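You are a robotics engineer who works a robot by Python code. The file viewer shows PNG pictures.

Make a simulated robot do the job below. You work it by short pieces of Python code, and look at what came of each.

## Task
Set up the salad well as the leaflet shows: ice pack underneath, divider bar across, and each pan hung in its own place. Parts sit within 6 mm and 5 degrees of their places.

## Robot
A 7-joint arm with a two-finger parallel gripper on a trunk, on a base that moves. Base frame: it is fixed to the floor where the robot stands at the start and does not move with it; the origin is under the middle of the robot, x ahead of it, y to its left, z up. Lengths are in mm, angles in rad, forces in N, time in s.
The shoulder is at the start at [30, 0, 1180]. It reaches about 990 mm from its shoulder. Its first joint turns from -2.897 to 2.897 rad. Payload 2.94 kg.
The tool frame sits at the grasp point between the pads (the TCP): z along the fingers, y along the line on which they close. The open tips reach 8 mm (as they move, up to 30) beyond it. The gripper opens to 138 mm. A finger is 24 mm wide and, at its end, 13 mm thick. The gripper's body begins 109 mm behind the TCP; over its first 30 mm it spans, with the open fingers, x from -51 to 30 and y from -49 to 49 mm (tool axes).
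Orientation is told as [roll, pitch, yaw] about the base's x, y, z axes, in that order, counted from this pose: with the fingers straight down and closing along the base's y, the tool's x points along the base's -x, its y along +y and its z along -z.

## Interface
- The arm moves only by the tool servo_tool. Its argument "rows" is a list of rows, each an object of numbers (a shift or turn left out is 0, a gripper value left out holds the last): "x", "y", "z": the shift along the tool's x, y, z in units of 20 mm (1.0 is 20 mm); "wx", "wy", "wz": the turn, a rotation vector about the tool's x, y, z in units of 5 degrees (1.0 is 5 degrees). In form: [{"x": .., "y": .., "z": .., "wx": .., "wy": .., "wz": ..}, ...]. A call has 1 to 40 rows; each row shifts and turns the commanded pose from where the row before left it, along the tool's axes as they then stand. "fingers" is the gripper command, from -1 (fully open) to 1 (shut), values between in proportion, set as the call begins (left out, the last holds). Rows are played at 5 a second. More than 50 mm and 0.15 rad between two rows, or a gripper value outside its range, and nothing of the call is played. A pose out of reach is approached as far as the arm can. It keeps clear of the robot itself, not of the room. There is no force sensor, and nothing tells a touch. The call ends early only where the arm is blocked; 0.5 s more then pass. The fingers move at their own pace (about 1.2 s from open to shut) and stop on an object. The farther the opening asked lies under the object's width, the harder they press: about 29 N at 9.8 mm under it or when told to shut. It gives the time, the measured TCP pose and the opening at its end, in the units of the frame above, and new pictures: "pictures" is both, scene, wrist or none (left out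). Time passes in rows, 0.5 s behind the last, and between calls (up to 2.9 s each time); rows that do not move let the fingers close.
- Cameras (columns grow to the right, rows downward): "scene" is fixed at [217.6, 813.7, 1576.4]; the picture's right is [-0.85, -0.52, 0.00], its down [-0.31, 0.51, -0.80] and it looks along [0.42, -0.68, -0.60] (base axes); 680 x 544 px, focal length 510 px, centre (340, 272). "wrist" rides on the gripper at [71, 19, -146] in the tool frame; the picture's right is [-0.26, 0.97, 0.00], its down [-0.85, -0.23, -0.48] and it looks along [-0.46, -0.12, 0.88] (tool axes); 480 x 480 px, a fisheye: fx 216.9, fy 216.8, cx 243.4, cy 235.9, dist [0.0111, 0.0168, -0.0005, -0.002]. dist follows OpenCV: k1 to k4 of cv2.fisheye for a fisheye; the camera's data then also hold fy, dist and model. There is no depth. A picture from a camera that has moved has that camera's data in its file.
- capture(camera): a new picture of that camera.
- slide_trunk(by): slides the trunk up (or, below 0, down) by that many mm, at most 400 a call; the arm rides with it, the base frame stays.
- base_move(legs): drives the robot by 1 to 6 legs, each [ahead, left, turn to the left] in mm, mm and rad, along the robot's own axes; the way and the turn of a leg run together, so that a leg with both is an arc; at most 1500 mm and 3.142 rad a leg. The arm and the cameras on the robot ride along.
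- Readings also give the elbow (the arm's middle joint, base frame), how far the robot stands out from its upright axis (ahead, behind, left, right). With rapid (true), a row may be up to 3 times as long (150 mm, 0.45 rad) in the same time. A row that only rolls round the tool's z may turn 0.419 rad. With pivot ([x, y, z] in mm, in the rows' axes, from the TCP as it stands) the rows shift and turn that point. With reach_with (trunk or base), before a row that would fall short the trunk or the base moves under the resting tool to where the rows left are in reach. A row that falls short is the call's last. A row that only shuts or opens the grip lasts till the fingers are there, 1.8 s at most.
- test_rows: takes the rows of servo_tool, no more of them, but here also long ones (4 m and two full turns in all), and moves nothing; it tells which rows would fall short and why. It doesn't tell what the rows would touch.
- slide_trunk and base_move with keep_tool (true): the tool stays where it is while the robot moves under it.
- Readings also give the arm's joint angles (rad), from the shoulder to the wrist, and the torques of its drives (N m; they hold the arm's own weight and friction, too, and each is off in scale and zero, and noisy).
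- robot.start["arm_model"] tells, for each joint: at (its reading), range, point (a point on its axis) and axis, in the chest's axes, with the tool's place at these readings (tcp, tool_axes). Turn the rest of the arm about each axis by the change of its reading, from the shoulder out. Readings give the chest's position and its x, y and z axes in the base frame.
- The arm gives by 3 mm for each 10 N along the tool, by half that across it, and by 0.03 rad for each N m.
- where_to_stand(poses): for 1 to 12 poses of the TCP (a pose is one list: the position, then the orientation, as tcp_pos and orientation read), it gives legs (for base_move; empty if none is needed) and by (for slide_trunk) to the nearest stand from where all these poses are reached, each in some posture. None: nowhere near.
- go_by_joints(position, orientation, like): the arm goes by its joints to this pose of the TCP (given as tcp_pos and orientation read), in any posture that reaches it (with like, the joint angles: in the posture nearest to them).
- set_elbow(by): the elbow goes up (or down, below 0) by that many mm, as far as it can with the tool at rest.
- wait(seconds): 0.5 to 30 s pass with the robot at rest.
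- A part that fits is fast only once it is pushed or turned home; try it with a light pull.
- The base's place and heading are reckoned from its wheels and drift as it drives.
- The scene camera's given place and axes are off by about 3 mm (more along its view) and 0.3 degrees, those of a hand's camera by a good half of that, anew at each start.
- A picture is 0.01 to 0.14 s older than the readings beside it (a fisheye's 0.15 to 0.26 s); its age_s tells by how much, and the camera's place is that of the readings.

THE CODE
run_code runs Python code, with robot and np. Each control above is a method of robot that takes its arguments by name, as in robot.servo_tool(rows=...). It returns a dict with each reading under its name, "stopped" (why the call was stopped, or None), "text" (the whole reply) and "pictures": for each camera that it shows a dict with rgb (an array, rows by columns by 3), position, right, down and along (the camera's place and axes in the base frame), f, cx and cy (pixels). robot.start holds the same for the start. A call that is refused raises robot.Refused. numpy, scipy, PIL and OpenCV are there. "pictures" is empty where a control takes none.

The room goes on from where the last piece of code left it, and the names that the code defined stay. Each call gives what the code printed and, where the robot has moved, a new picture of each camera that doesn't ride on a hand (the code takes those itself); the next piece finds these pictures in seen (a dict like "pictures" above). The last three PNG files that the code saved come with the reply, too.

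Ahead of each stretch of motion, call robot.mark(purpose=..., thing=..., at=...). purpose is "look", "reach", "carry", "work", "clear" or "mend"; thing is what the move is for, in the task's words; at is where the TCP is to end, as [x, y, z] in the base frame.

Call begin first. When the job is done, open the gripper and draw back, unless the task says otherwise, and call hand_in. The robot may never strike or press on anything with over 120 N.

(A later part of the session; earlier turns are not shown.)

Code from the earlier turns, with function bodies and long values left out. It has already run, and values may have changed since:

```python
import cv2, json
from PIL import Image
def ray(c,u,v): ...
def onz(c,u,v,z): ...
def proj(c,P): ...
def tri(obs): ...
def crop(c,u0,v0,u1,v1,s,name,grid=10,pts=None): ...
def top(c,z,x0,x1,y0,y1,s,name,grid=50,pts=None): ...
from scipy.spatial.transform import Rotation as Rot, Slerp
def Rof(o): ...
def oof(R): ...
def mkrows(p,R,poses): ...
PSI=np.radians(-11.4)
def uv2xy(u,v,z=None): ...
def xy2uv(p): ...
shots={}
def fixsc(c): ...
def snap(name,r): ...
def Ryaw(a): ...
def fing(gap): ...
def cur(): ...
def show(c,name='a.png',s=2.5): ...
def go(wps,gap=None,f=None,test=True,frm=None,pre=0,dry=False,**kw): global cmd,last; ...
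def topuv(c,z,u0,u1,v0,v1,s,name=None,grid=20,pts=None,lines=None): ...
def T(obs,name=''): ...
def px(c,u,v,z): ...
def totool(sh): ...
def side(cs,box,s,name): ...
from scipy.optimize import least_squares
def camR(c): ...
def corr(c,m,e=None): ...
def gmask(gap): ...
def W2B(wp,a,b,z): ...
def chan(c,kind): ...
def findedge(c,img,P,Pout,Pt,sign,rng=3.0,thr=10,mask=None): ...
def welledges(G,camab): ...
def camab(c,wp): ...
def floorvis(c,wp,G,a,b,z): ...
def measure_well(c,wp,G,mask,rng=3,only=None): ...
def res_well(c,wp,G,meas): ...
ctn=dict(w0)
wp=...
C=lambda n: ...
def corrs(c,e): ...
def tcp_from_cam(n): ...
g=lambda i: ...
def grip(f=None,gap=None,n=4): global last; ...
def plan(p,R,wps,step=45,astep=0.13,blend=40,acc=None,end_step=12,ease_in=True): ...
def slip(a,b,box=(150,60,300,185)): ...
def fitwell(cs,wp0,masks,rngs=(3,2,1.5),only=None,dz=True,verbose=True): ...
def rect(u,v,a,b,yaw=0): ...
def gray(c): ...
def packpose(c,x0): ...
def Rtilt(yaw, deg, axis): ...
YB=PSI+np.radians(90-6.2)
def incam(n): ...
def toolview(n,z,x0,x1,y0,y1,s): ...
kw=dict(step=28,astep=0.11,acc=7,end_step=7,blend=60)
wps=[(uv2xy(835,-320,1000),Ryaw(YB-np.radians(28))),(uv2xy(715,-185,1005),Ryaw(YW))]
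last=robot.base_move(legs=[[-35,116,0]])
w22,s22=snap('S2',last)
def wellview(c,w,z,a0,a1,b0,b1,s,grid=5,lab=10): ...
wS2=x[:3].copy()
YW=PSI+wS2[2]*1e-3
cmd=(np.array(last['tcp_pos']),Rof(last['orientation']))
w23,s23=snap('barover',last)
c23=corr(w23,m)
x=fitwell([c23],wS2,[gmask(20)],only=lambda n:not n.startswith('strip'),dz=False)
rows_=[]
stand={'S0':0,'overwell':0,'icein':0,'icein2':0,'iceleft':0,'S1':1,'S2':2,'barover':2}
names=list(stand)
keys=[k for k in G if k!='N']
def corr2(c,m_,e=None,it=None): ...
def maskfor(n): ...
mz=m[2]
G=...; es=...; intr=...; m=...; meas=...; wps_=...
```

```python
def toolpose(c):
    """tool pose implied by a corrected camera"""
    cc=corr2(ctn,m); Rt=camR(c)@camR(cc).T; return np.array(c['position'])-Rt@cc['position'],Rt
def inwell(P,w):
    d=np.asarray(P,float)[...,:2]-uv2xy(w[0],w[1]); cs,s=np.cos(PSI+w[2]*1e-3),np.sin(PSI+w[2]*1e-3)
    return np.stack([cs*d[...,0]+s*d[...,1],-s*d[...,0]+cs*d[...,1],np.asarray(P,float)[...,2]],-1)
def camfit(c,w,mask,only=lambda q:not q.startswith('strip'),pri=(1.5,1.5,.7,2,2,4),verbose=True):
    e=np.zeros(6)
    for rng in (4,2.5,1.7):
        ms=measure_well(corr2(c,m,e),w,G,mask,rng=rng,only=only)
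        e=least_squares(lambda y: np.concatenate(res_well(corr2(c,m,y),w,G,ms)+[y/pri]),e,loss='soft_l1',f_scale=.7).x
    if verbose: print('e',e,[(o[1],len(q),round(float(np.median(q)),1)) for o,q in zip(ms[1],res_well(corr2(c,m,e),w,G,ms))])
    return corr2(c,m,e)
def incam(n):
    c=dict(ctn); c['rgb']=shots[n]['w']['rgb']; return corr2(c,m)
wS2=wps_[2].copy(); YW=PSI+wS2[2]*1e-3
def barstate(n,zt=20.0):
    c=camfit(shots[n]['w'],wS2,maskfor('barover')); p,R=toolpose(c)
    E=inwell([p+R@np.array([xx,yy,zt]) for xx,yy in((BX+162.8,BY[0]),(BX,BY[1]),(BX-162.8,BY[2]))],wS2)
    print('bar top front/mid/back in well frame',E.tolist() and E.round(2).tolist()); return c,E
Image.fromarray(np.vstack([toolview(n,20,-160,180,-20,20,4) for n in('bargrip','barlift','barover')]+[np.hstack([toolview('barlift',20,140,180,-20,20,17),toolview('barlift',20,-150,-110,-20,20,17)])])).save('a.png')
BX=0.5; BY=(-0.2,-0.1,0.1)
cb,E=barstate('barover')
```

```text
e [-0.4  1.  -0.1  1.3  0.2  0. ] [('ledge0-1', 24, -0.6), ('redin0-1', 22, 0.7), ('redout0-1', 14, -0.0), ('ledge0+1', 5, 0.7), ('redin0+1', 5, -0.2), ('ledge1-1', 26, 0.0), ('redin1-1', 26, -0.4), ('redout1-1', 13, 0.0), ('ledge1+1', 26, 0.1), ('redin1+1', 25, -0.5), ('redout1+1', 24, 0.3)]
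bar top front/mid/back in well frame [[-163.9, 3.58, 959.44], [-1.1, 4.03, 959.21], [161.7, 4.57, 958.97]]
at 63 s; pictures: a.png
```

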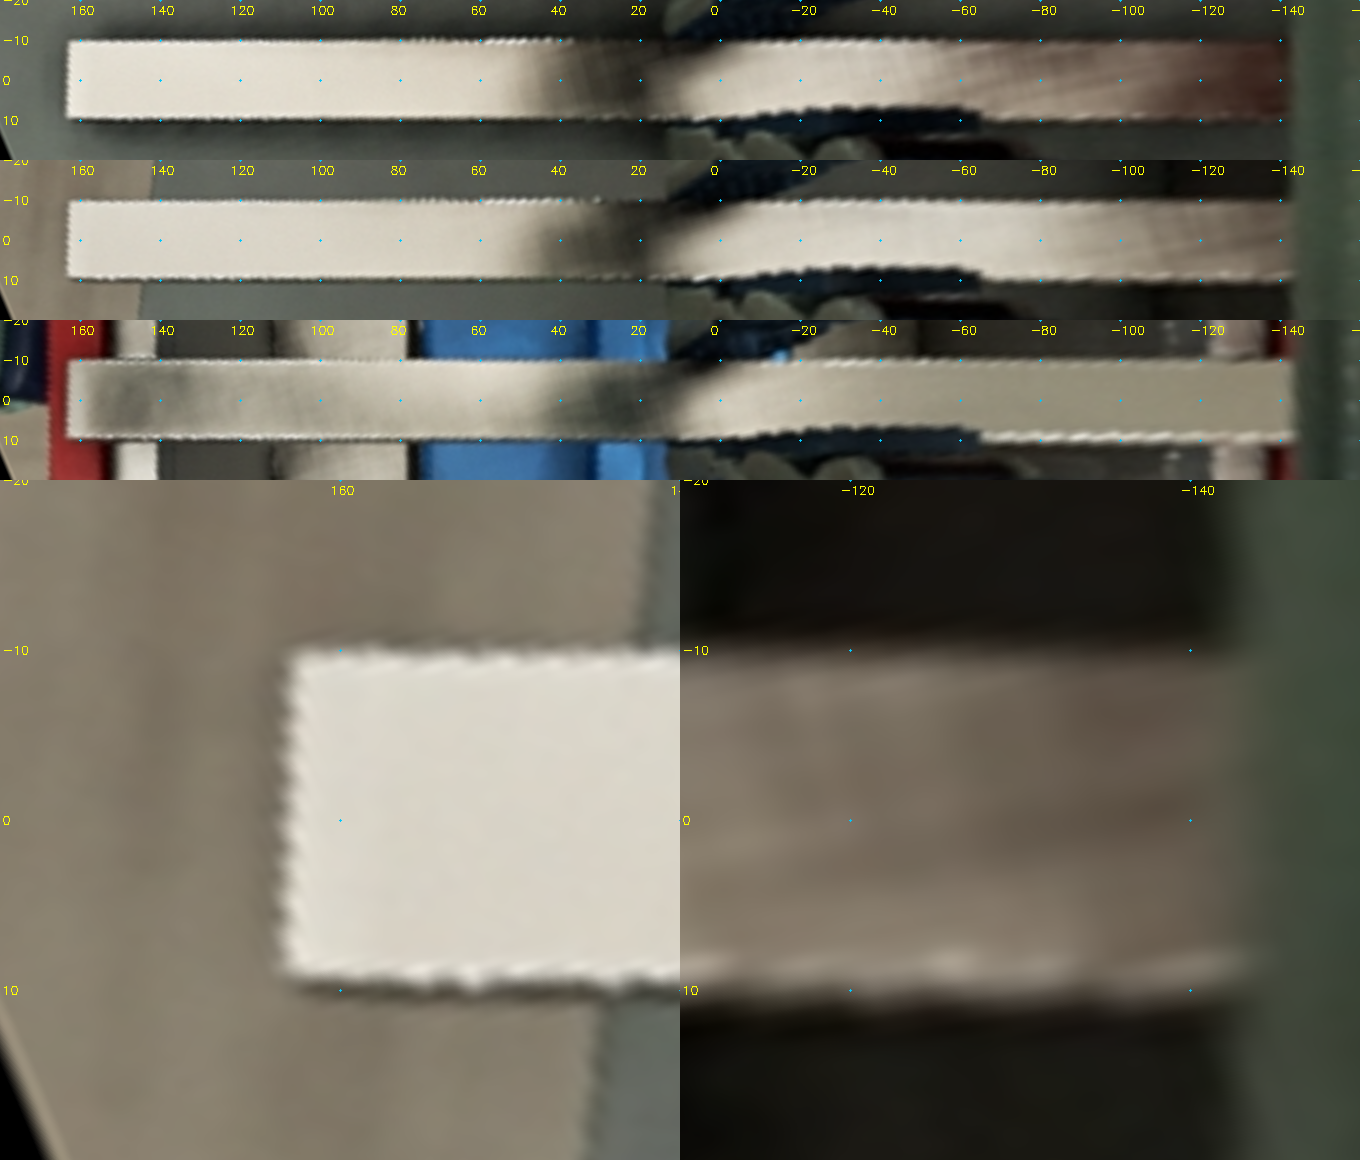

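```python
BY=(-0.1,-0.1,-0.1)
def nudge(da=0,db=0,dz=0,dyaw=0,w=None,step=6,end_step=3,**k):
    d=Rot.from_euler('z',YW).as_matrix()@np.array([da,db,dz])
    return go([(cmd[0]+d,Rot.from_euler('z',np.radians(dyaw)).as_matrix()@cmd[1])],frm=cmd,step=step,acc=step,end_step=end_step,**k)
nudge(1.0,-4.0,-10.5,-0.12)
w24,s24=snap('barpre',last); cb,E=barstate('barpre')
Image.fromarray(np.hstack([wellview(cb,wS2,G['Zl'],130,185,-25,25,12),wellview(cb,wS2,G['Zl'],-190,-135,-25,25,12)])).save('a.png')
```

```text
3 rows; t 64.0 stopped None tcp [669.6  -1.5 969.8] uv [656.7 130.9 969.8] err [-0.6 -0.8  0.3] aerr deg [0.22, -0.05, -0.15] gap 19.9
 q [-0.71, 0.431, -0.276, 2.053, 0.187, 0.681, 0.326] tq [-0.17, -14.86, -1.63, -6.4, -0.05, 0.16, -0.01] chest [235.0, -108.8, 1180.1]
e [-0.5  0.5 -0.2  1.1  2.  -0.4] [('ledge0-1', 22, -0.5), ('redin0-1', 16, 1.0), ('redout0-1', 11, -0.0), ('ledge0+1', 6, 0.6), ('redin0+1', 2, -0.3), ('ledge1-1', 25, 0.0), ('redin1-1', 26, -0.4), ('redout1-1', 13, -0.0), ('ledge1+1', 25, 0.1), ('redin1+1', 24, -0.5), ('redout1+1', 22, 0.2)]
bar top front/mid/back in well frame [[-163.47, 0.51, 949.04], [-0.68, -0.71, 948.54], [162.12, -1.94, 948.03]]
at 64 s; pictures: scene, a.png
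```

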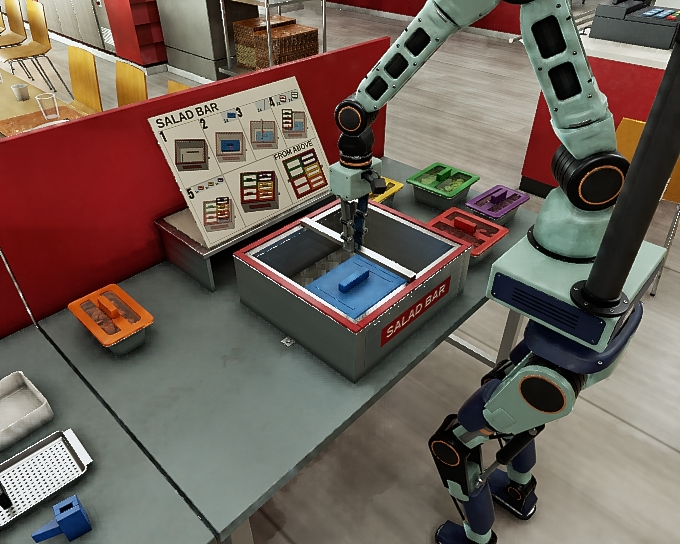

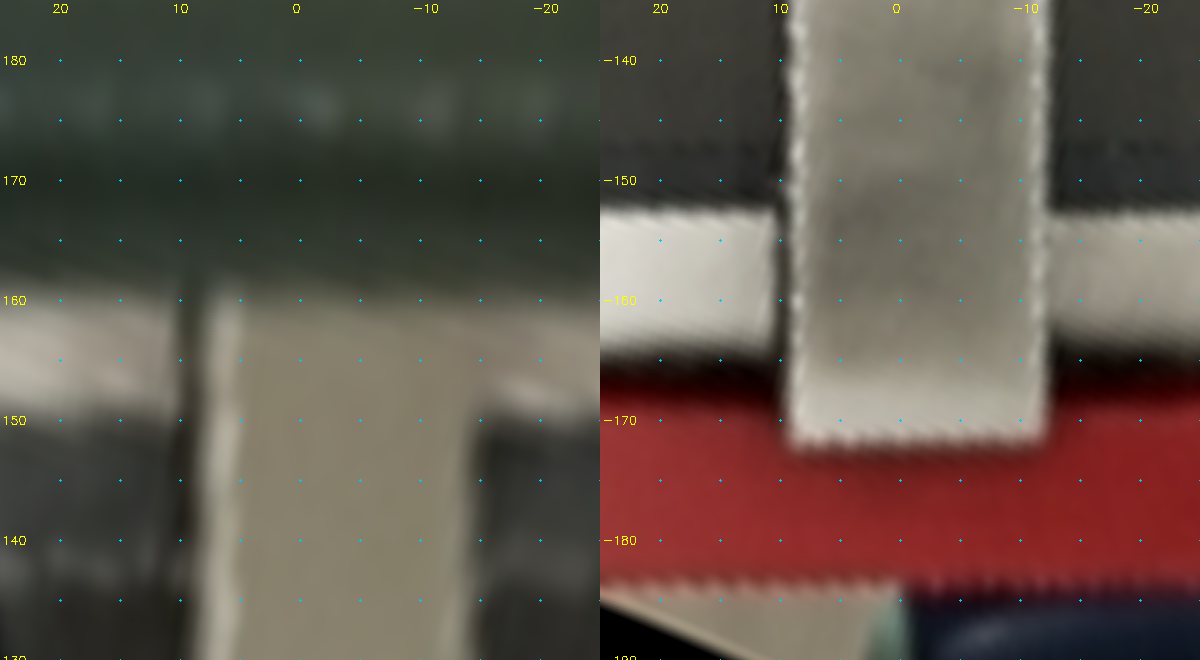

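```python
nudge(0.7,0.6,-0.5,0.35)
w25,s25=snap('barpre2',last); cb,E=barstate('barpre2')
Image.fromarray(np.hstack([wellview(cb,wS2,G['Zl'],130,185,-25,25,12),wellview(cb,wS2,G['Zl'],-190,-135,-25,25,12)])).save('a.png')
```

```text
1 rows; t 64.5 stopped None tcp [670.3  -0.9 969.2] uv [657.3 131.6 969.2] err [-0.7 -0.6  0.2] aerr deg [0.12, 0.03, -0.16] gap 19.9
 q [-0.709, 0.435, -0.274, 2.049, 0.185, 0.681, 0.321] tq [-0.27, -14.65, -1.67, -6.77, -0.13, -0.1, -0.01] chest [234.9, -108.8, 1180.1]
e [-1.4  0.4  0.9  1.1  1.8 -7. ] [('ledge0-1', 22, -0.4), ('redin0-1', 14, 1.1), ('redout0-1', 11, 0.0), ('ledge0+1', 6, 0.7), ('redin0+1', 3, -0.2), ('ledge1-1', 25, 0.1), ('redin1-1', 26, -0.4), ('redout1-1', 13, -0.0), ('ledge1+1', 25, 0.0), ('redin1+1', 24, -0.5), ('redout1+1', 22, 0.3)]
bar top front/mid/back in well frame [[-162.68, 1.09, 949.72], [0.12, 0.01, 949.34], [162.91, -1.06, 948.95]]
at 64 s; pictures: scene, a.png
```

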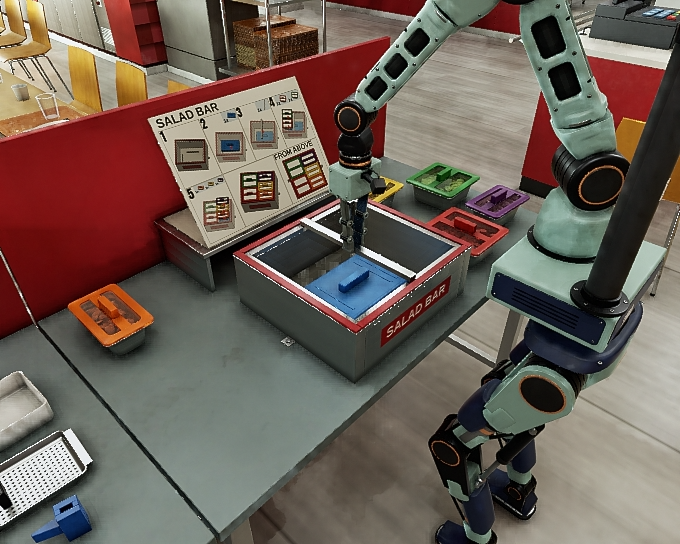

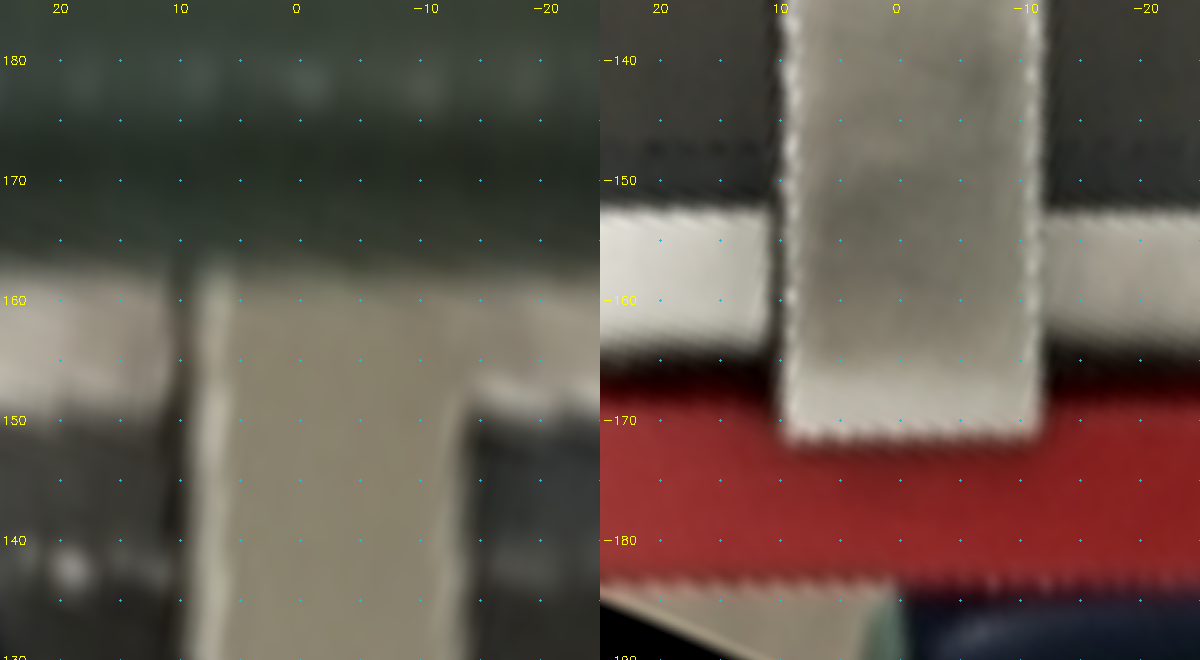

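```python
w25,s25=snap('barpre3',last); cb,E=barstate('barpre3'); print(w25['age_s'],w25['position'],shots['barpre2']['w']['position'],shots['barpre2']['w']['age_s'])
Image.fromarray(np.hstack([wellview(cb,wS2,G['Zl'],130,185,-25,25,12),wellview(cb,wS2,G['Zl'],-190,-135,-25,25,12)])).save('a.png')
```

```text
e [-1.4  0.4  0.9  1.   1.6 -6.9] [('ledge0-1', 22, -0.4), ('redin0-1', 14, 1.1), ('redout0-1', 11, 0.0), ('ledge0+1', 6, 0.8), ('redin0+1', 3, -0.2), ('ledge1-1', 25, 0.1), ('redin1-1', 26, -0.4), ('redout1-1', 13, -0.1), ('ledge1+1', 25, 0.1), ('redin1+1', 24, -0.5), ('redout1+1', 22, 0.3)]
bar top front/mid/back in well frame [[-162.7, 1.06, 949.68], [0.09, 0.0, 949.32], [162.89, -1.06, 948.97]]
0.213 [ 607.3   34.7 1115.2] [ 607.3   34.7 1115.2] 0.213
at 64 s; pictures: a.png
```

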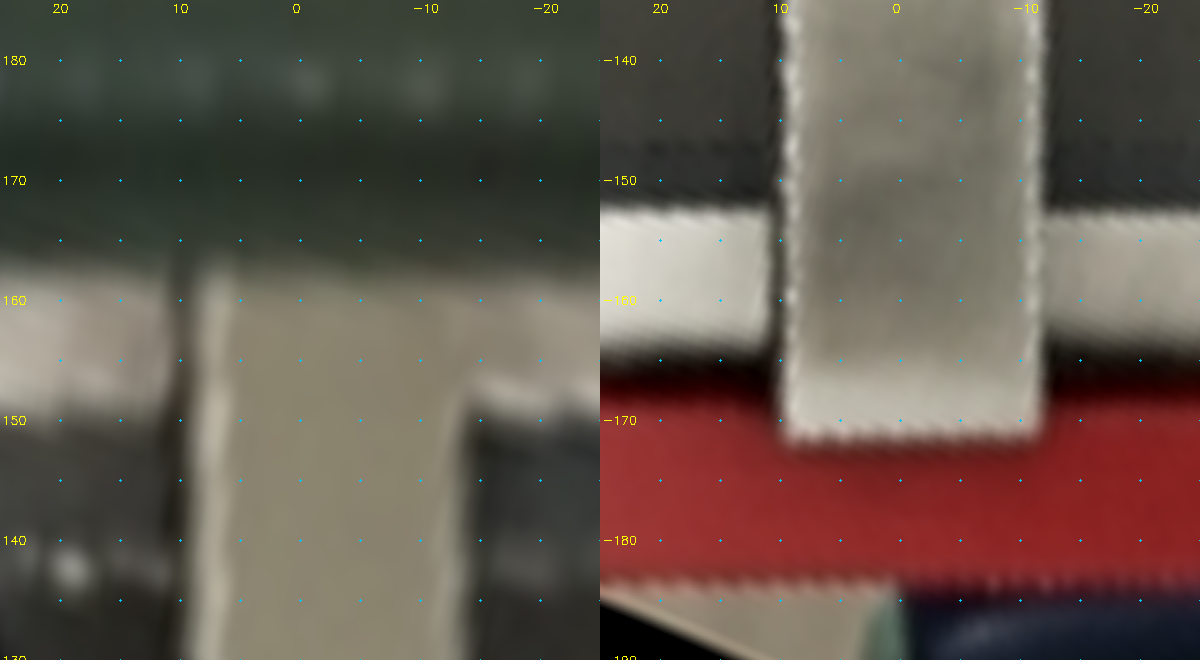

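```python
def settle(t=0.5):
    global last
    last=robot.wait(seconds=t)
settle()
w25,s25=snap('barpre3',last); cb,E=barstate('barpre3'); print(last['tcp_pos'],last['orientation'],last['time_s'])
Image.fromarray(np.hstack([wellview(cb,wS2,G['Zl'],130,185,-25,25,12),wellview(cb,wS2,G['Zl'],-190,-135,-25,25,12)])).save('a.png')
```

```text
e [-0.9  0.3  0.3  1.4  2.6  0. ] [('ledge0-1', 22, -0.3), ('redin0-1', 14, 1.2), ('redout0-1', 10, 0.0), ('ledge0+1', 6, 0.6), ('ledge1-1', 25, 0.0), ('redin1-1', 26, -0.4), ('redout1-1', 13, -0.1), ('ledge1+1', 25, 0.1), ('redin1+1', 24, -0.5), ('redout1+1', 22, 0.2)]
bar top front/mid/back in well frame [[-162.2, 0.44, 949.28], [0.6, 0.51, 948.73], [163.39, 0.59, 948.17]]
[670.3, -0.9, 969.2] [0.002, 0.001, -0.21] 65.0
at 65 s; pictures: scene, a.png
```

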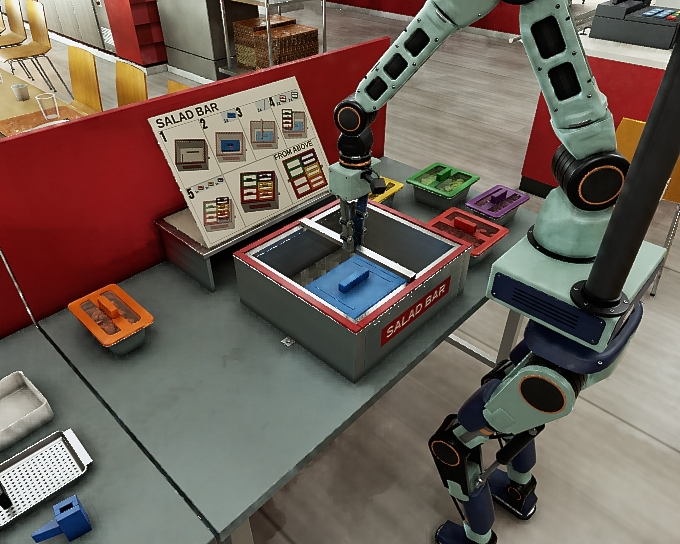

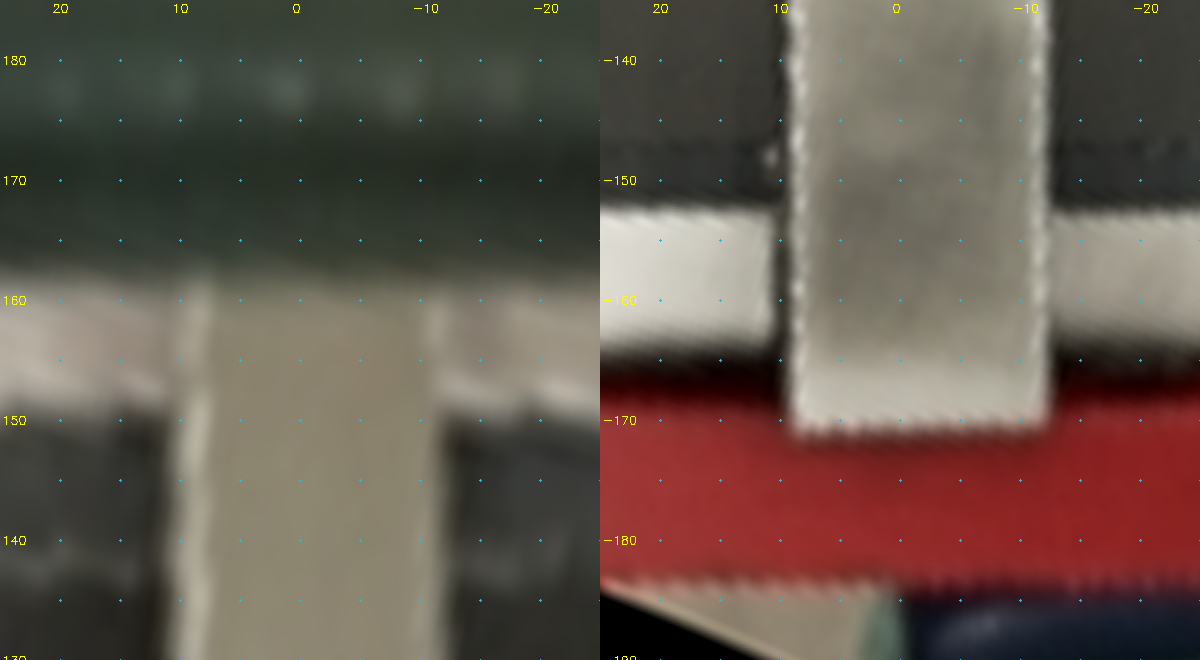

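```python
nudge(-0.4,-0.45,-7,0,step=2.5,end_step=2.5); settle()
w26,s26=snap('barin',last); cb,E=barstate('barin'); print(last['tcp_pos'],last['joint torques'])
Image.fromarray(np.hstack([wellview(cb,wS2,G['Zl'],130,185,-25,25,12),wellview(cb,wS2,G['Zl'],-190,-135,-25,25,12)])).save('a.png')
Image.fromarray(np.vstack([toolview(n,20,-160,180,-20,20,4) for n in('barpre3','barin')])).save('b.png')
```

```text
3 rows; t 65.7 stopped None tcp [671.2   0.6 966.7] uv [657.8 133.3 966.7] err [0.7 1.2 4.7] aerr deg [0.2, -0.16, -0.04] gap 19.9
 q [-0.705, 0.442, -0.271, 2.053, 0.19, 0.667, 0.316] tq [0.87, -10.88, -1.6, -4.94, -0.21, -0.55, -0.09] chest [234.4, -107.7, 1178.8]
e [0.1 0.5 0.2 0.9 1.6 0.6] [('ledge0-1', 22, -0.3), ('redin0-1', 12, 1.1), ('redout0-1', 9, 0.1), ('ledge0+1', 6, 0.5), ('ledge1-1', 26, 0.0), ('redin1-1', 26, -0.0), ('redout1-1', 13, -0.1), ('ledge1+1', 25, 0.1), ('redin1+1', 24, -0.4), ('redout1+1', 22, 0.2)]
bar top front/mid/back in well frame [[-162.2, 0.29, 945.37], [0.6, 0.33, 945.52], [163.4, 0.36, 945.66]]
[671.2, 0.6, 966.7] [0.53, -11.69, -1.95, -4.96, -0.28, -0.47, -0.06]
at 66 s; pictures: scene, a.png, b.png
```

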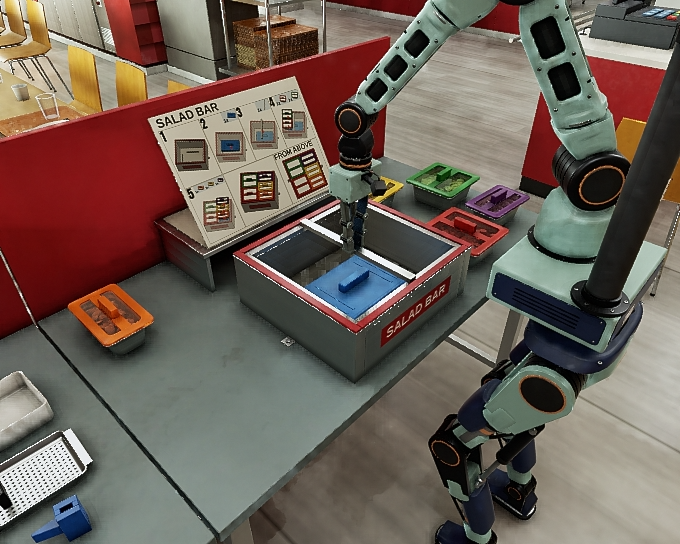

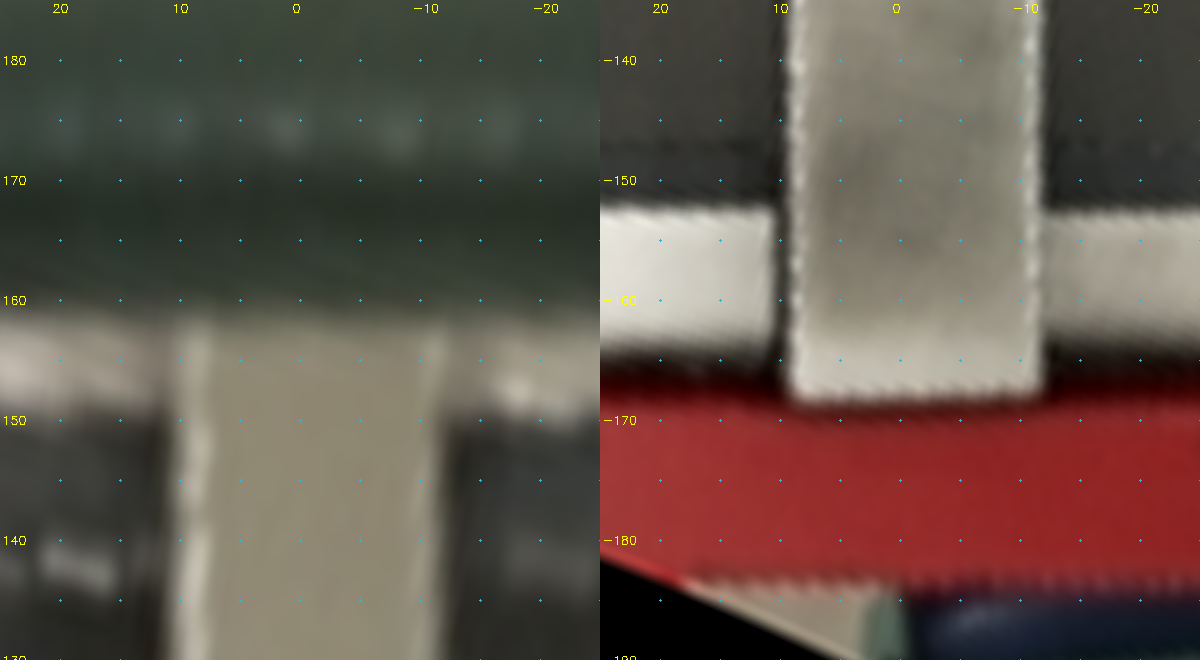

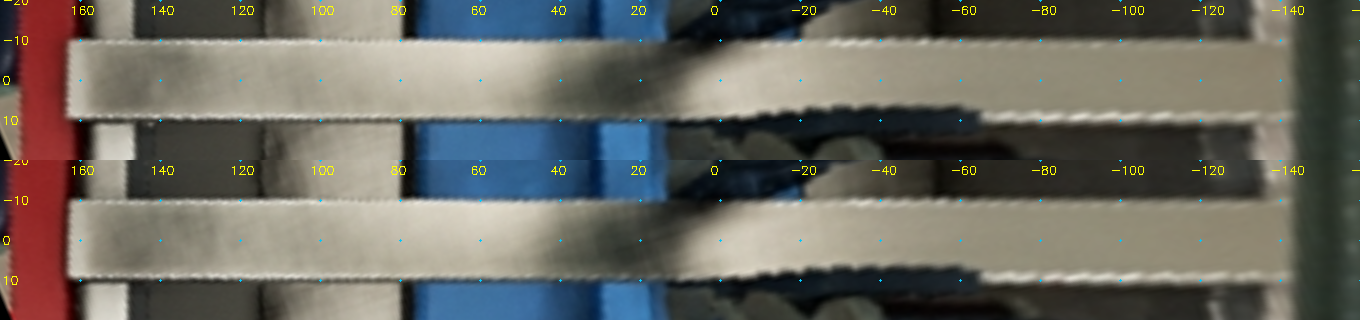

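```python
robot.mark(purpose='work',thing='divider bar',at=uv2xy(656.5,132,955).tolist())
nudge(-0.3,-1.1,1.5,0,step=0.8,end_step=0.8); settle()
w27,s27=snap('barin2',last); cb,E=barstate('barin2'); print(last['tcp_pos'],last['joint torques'])
Image.fromarray(np.hstack([wellview(cb,wS2,G['Zl'],130,185,-25,25,12),wellview(cb,wS2,G['Zl'],-190,-135,-25,25,12)])).save('a.png')
Image.fromarray(np.vstack([toolview(n,20,-160,180,-20,20,4) for n in('barpre3','barin2')])).save('b.png')
```

```text
3 rows; t 67.1 stopped None tcp [671.9  -2.6 964.1] uv [659.2 130.3 964.1] err [ 1.9 -1.   0.6] aerr deg [0.26, -0.17, -0.39] gap 19.9
 q [-0.703, 0.44, -0.271, 2.061, 0.192, 0.658, 0.316] tq [0.35, -14.04, -1.77, -5.28, -0.44, 0.05, -0.18] chest [235.7, -109.4, 1178.7]
e [ 0.6  0.4 -0.6  1.5  2.2 -1.1] [('ledge0-1', 21, -0.4), ('redin0-1', 14, 1.2), ('redout0-1', 9, -0.1), ('ledge0+1', 6, 0.4), ('ledge1-1', 25, 0.0), ('redin1-1', 26, -0.3), ('redout1-1', 14, -0.2), ('ledge1+1', 24, 0.1), ('redin1+1', 23, -0.5), ('redout1+1', 22, 0.1)]
bar top front/mid/back in well frame [[-162.27, -0.82, 943.27], [0.53, -1.52, 943.53], [163.33, -2.22, 943.78]]
[671.9, -2.6, 964.1] [0.2, -14.19, -1.78, -5.37, -0.36, 0.32, -0.18]
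at 68 s; pictures: scene, a.png, b.png
```

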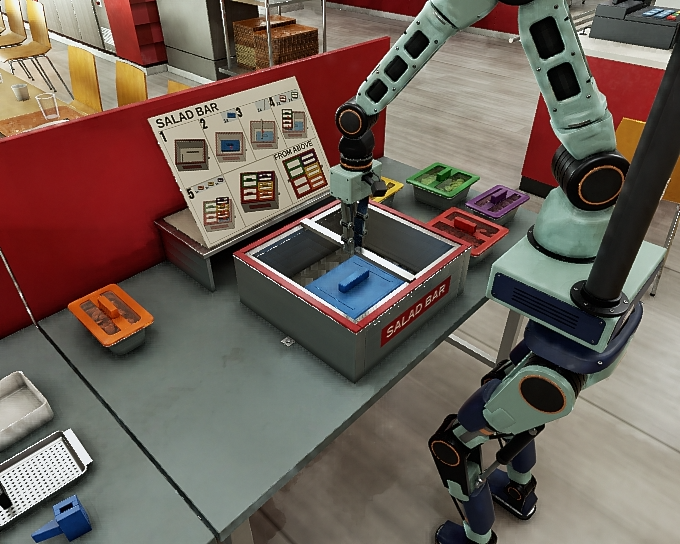

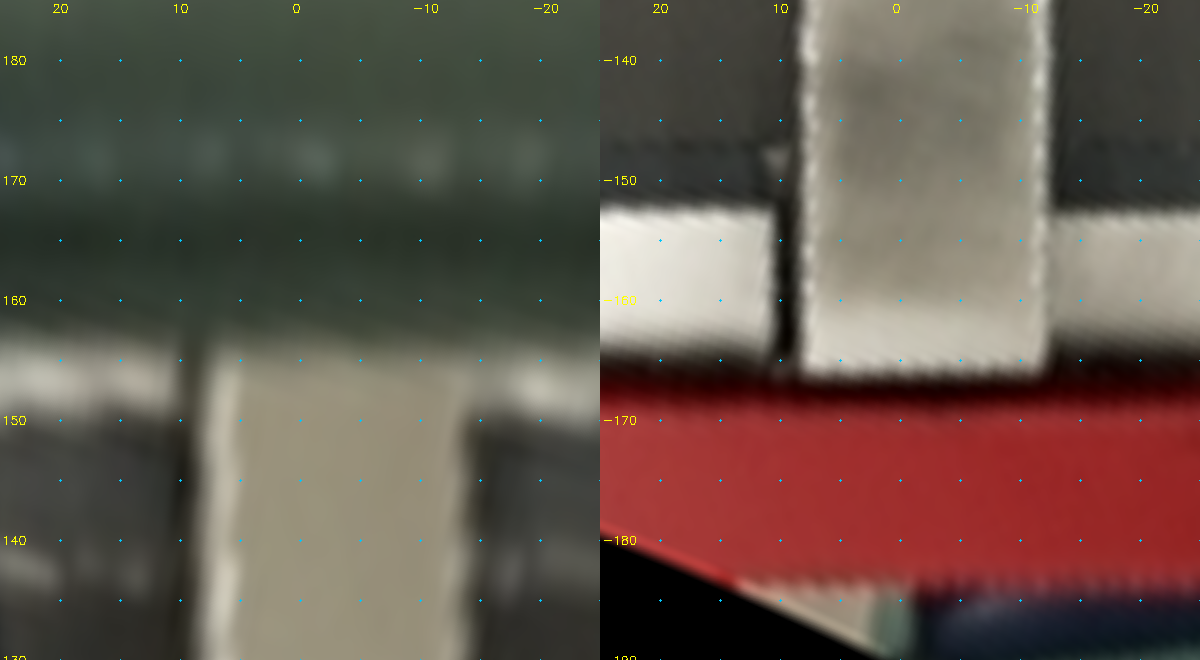

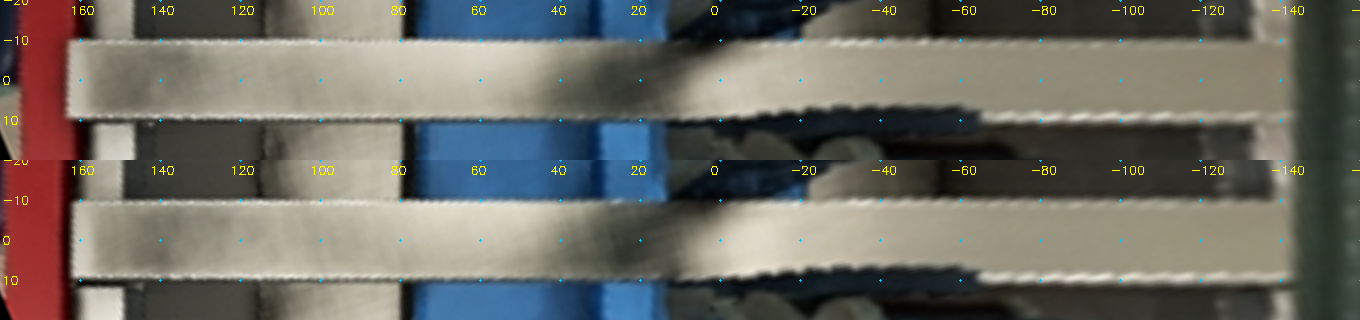

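```python
nudge(-1.2,0.7,-1.5,0.3,step=0.7,end_step=0.7); settle()
w28,s28=snap('barin3',last); cb,E=barstate('barin3'); print(last['tcp_pos'],last['joint torques'])
Image.fromarray(np.hstack([wellview(cb,wS2,G['Zl'],130,185,-25,25,12),wellview(cb,wS2,G['Zl'],-190,-135,-25,25,12)])).save('a.png')
Image.fromarray(np.vstack([toolview(n,20,-160,180,-20,20,4) for n in('barpre3','barin3')])).save('b.png')
crop(s28,285,205,435,300,8,'c.png')
```

```text
3 rows; t 68.8 stopped None tcp [669.7  -0.1 960.7] uv [656.5 132.3 960.7] err [ 0.8  0.6 -1.3] aerr deg [0.19, 0.08, -0.46] gap 19.9
 q [-0.702, 0.445, -0.267, 2.061, 0.194, 0.656, 0.312] tq [0.8, -15.28, -1.86, -6.0, -0.48, 0.11, -0.34] chest [235.7, -109.2, 1178.7]
e [ 0.9  0.5 -0.4  1.6  2.9 -2. ] [('ledge0-1', 21, -0.4), ('redin0-1', 13, 1.1), ('redout0-1', 9, -0.1), ('ledge0+1', 4, 0.4), ('ledge1-1', 25, -0.0), ('redin1-1', 25, -0.5), ('redout1-1', 14, -0.1), ('ledge1+1', 24, 0.0), ('redin1+1', 23, -0.5), ('redout1+1', 22, 0.0)]
bar top front/mid/back in well frame [[-163.77, -0.86, 941.76], [-0.97, -1.12, 941.22], [161.83, -1.39, 940.67]]
[669.9, 0.1, 961.0] [0.31, -15.07, -1.95, -5.91, -0.37, 0.12, -0.26]
at 69 s; pictures: scene, a.png, b.png, c.png
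```

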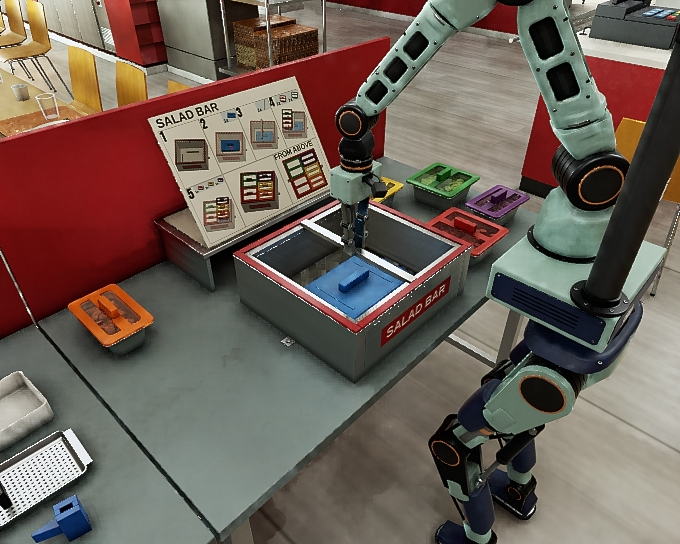

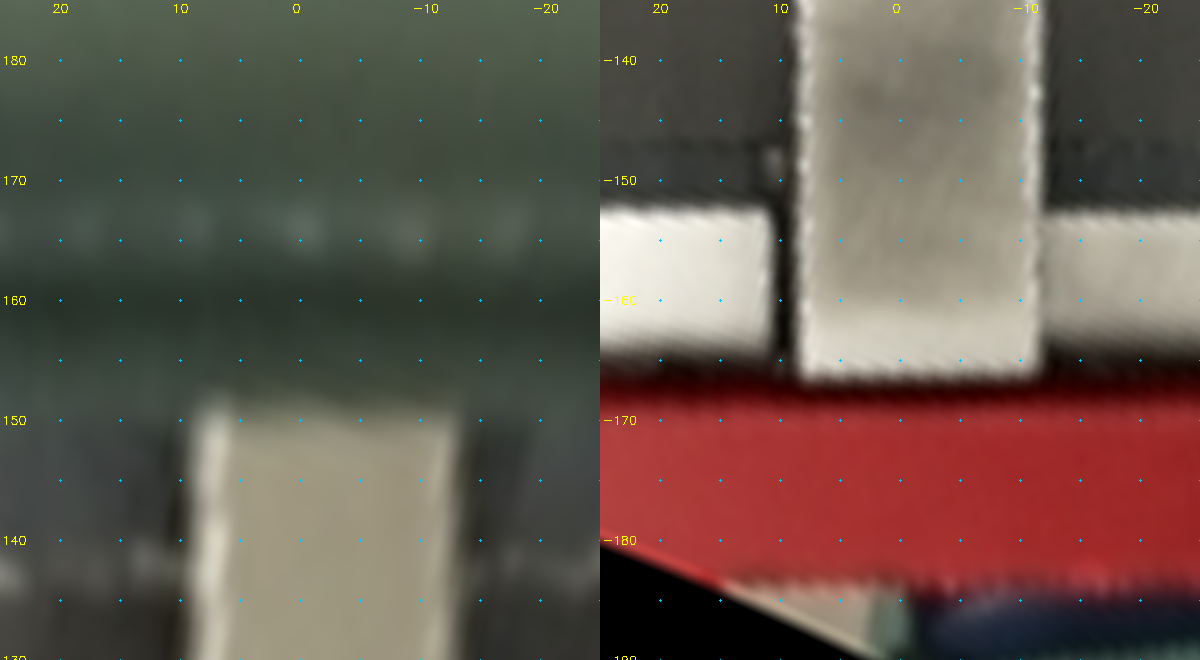

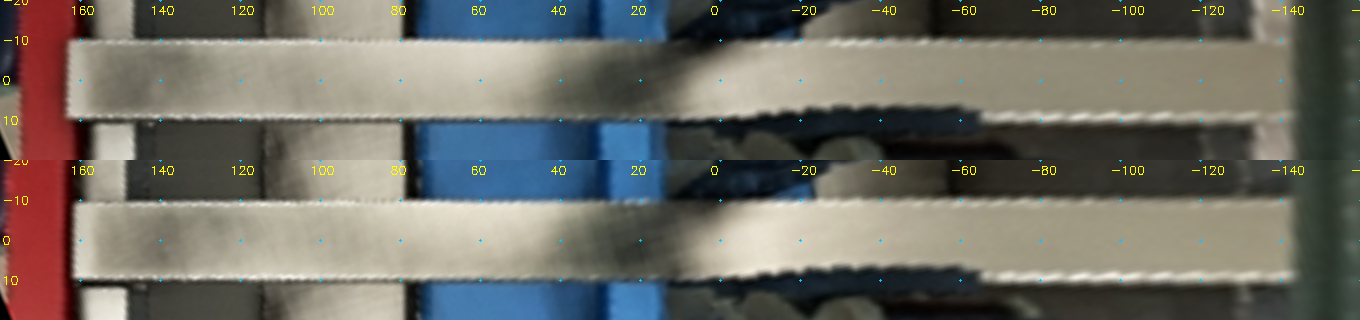

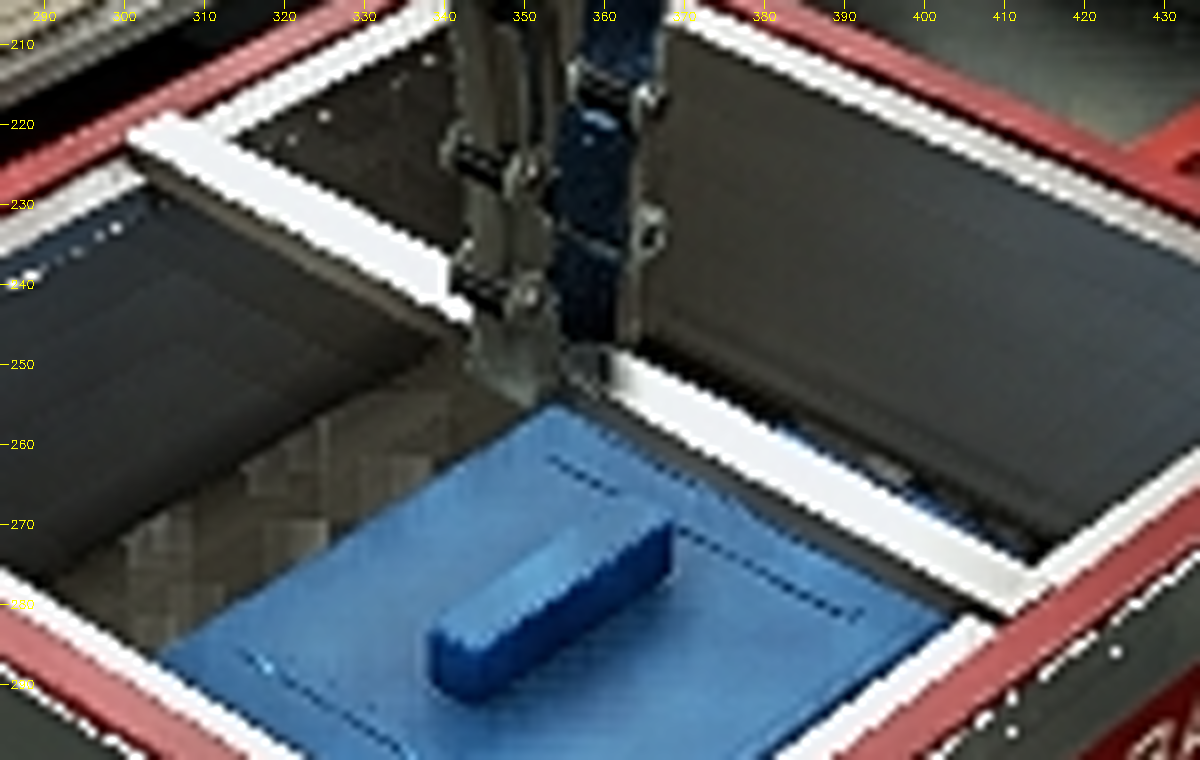

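```python
nudge(0,-0.2,-8.5,-0.25,step=2.5,end_step=2.5); settle()
w29,s29=snap('barin4',last); cb,E=barstate('barin4'); print(last['tcp_pos'],last['joint torques'])
Image.fromarray(np.vstack([toolview(n,20,-160,180,-20,20,4) for n in('barpre3','barin4')])).save('b.png')
crop(s29,285,205,435,300,8,'c.png')
```

```text
4 rows; t 70.5 stopped None tcp [670.3  -1.  953.5] uv [657.3 131.5 953.5] err [ 1.4 -0.1  0. ] aerr deg [0.32, 0.4, -0.04] gap 19.9
 q [-0.693, 0.464, -0.26, 2.058, 0.201, 0.648, 0.302] tq [-0.53, -14.02, -1.72, -5.24, -0.36, 0.25, -0.13] chest [235.7, -109.5, 1178.8]
e [ 0.5  2.4 -1.6  0.6  3.9 -2.2] [('ledge0-1', 20, -0.3), ('redin0-1', 10, 1.1), ('redout0-1', 6, 0.2), ('ledge1-1', 25, 0.0), ('redin1-1', 25, 0.5), ('redout1-1', 14, -0.2), ('ledge1+1', 24, 0.1), ('redin1+1', 23, -0.4), ('redout1+1', 21, 0.1)]
bar top front/mid/back in well frame [[-163.3, -0.95, 935.49], [-0.51, -0.84, 933.73], [162.28, -0.73, 931.98]]
[670.3, -0.8, 953.5] [-0.14, -14.49, -1.44, -5.41, -0.23, 0.02, -0.18]
at 71 s; pictures: scene, b.png, c.png
```

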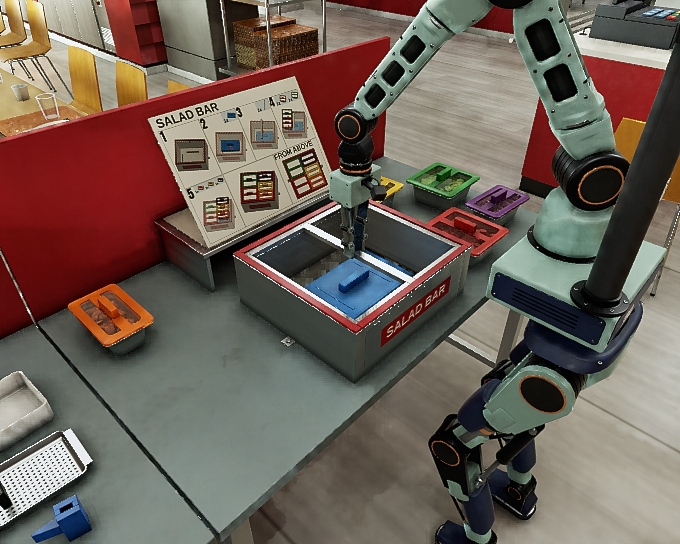

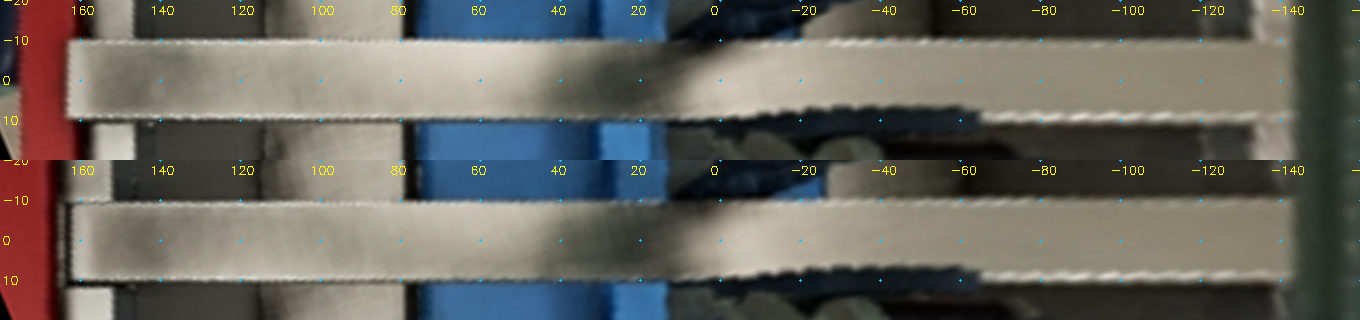

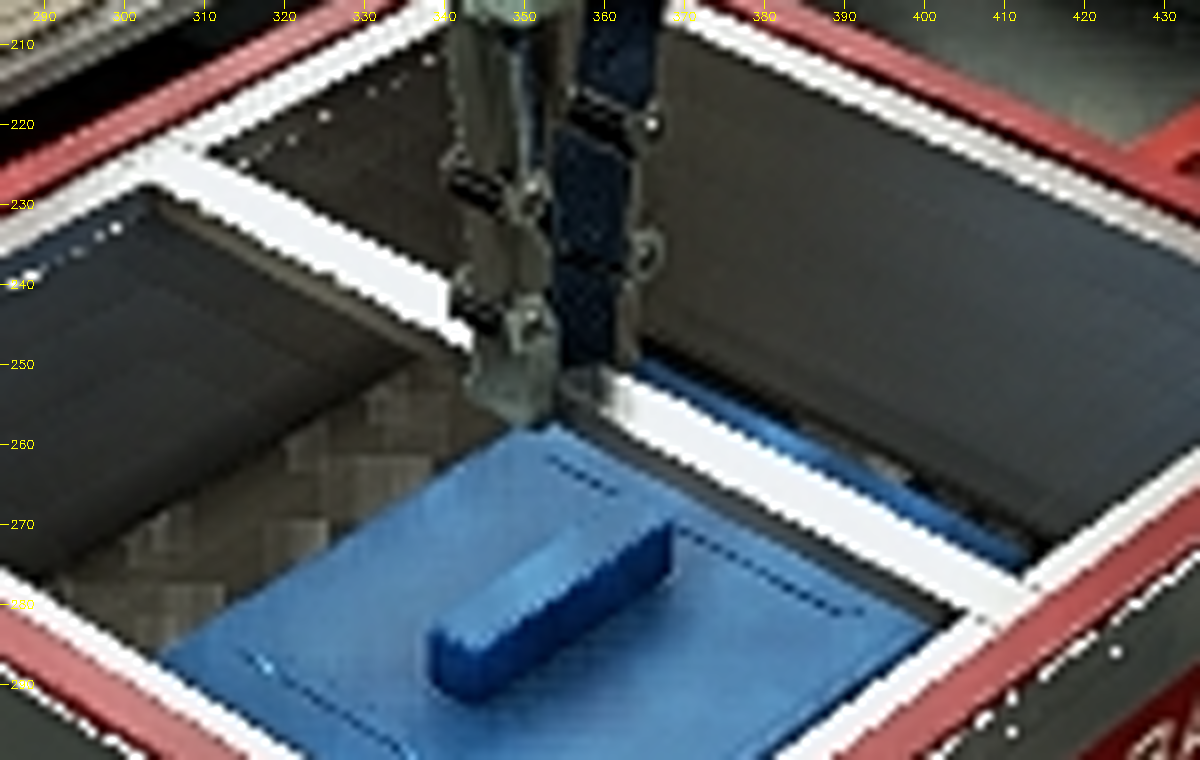

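```python
robot.mark(purpose='clear',thing='divider bar',at=uv2xy(656,132,1000).tolist())
grip(gap=44,n=2)
robot.mark(purpose='reach',thing='red pan',at=uv2xy(572,-207,901).tolist())
YR=PSI+np.radians(-1.0)
go([(uv2xy(656,131,1005),Ryaw(YW)),(uv2xy(580,-190,1005),Ryaw(YR)),(uv2xy(572,-207,940),Ryaw(YR))],frm=cmd,step=42,acc=12,end_step=8,blend=35); settle()
w30,s30=snap('redhover',last); c30=corr2(w30,m); show(w30)
_=topuv(c30,869,470,680,-310,-100,5.5,'b.png',pts=[xy2uv(toolpose(c30)[0])],grid=10)
```

```text
grip t 71.7 gap 43.5 uv [656.9 131.5 953.1] stopped None tq [-0.21, -14.83, -1.4, -5.4, -0.01, 0.03, -0.04]
15 rows; t 75.2 stopped None tcp [ 518.8 -316.6  939.9] uv [ 571.1 -207.8  939.9] err [-1.  -0.6 -0.1] aerr deg [0.02, -0.18, 0.02] gap 43.5
 q [0.002, 0.346, -0.506, 2.384, 0.367, 0.48, -0.798] tq [0.09, -10.26, -1.53, -4.18, 0.04, 0.0, -0.02] chest [235.6, -109.5, 1179.2]
at 76 s; pictures: scene, a.png, b.png
```

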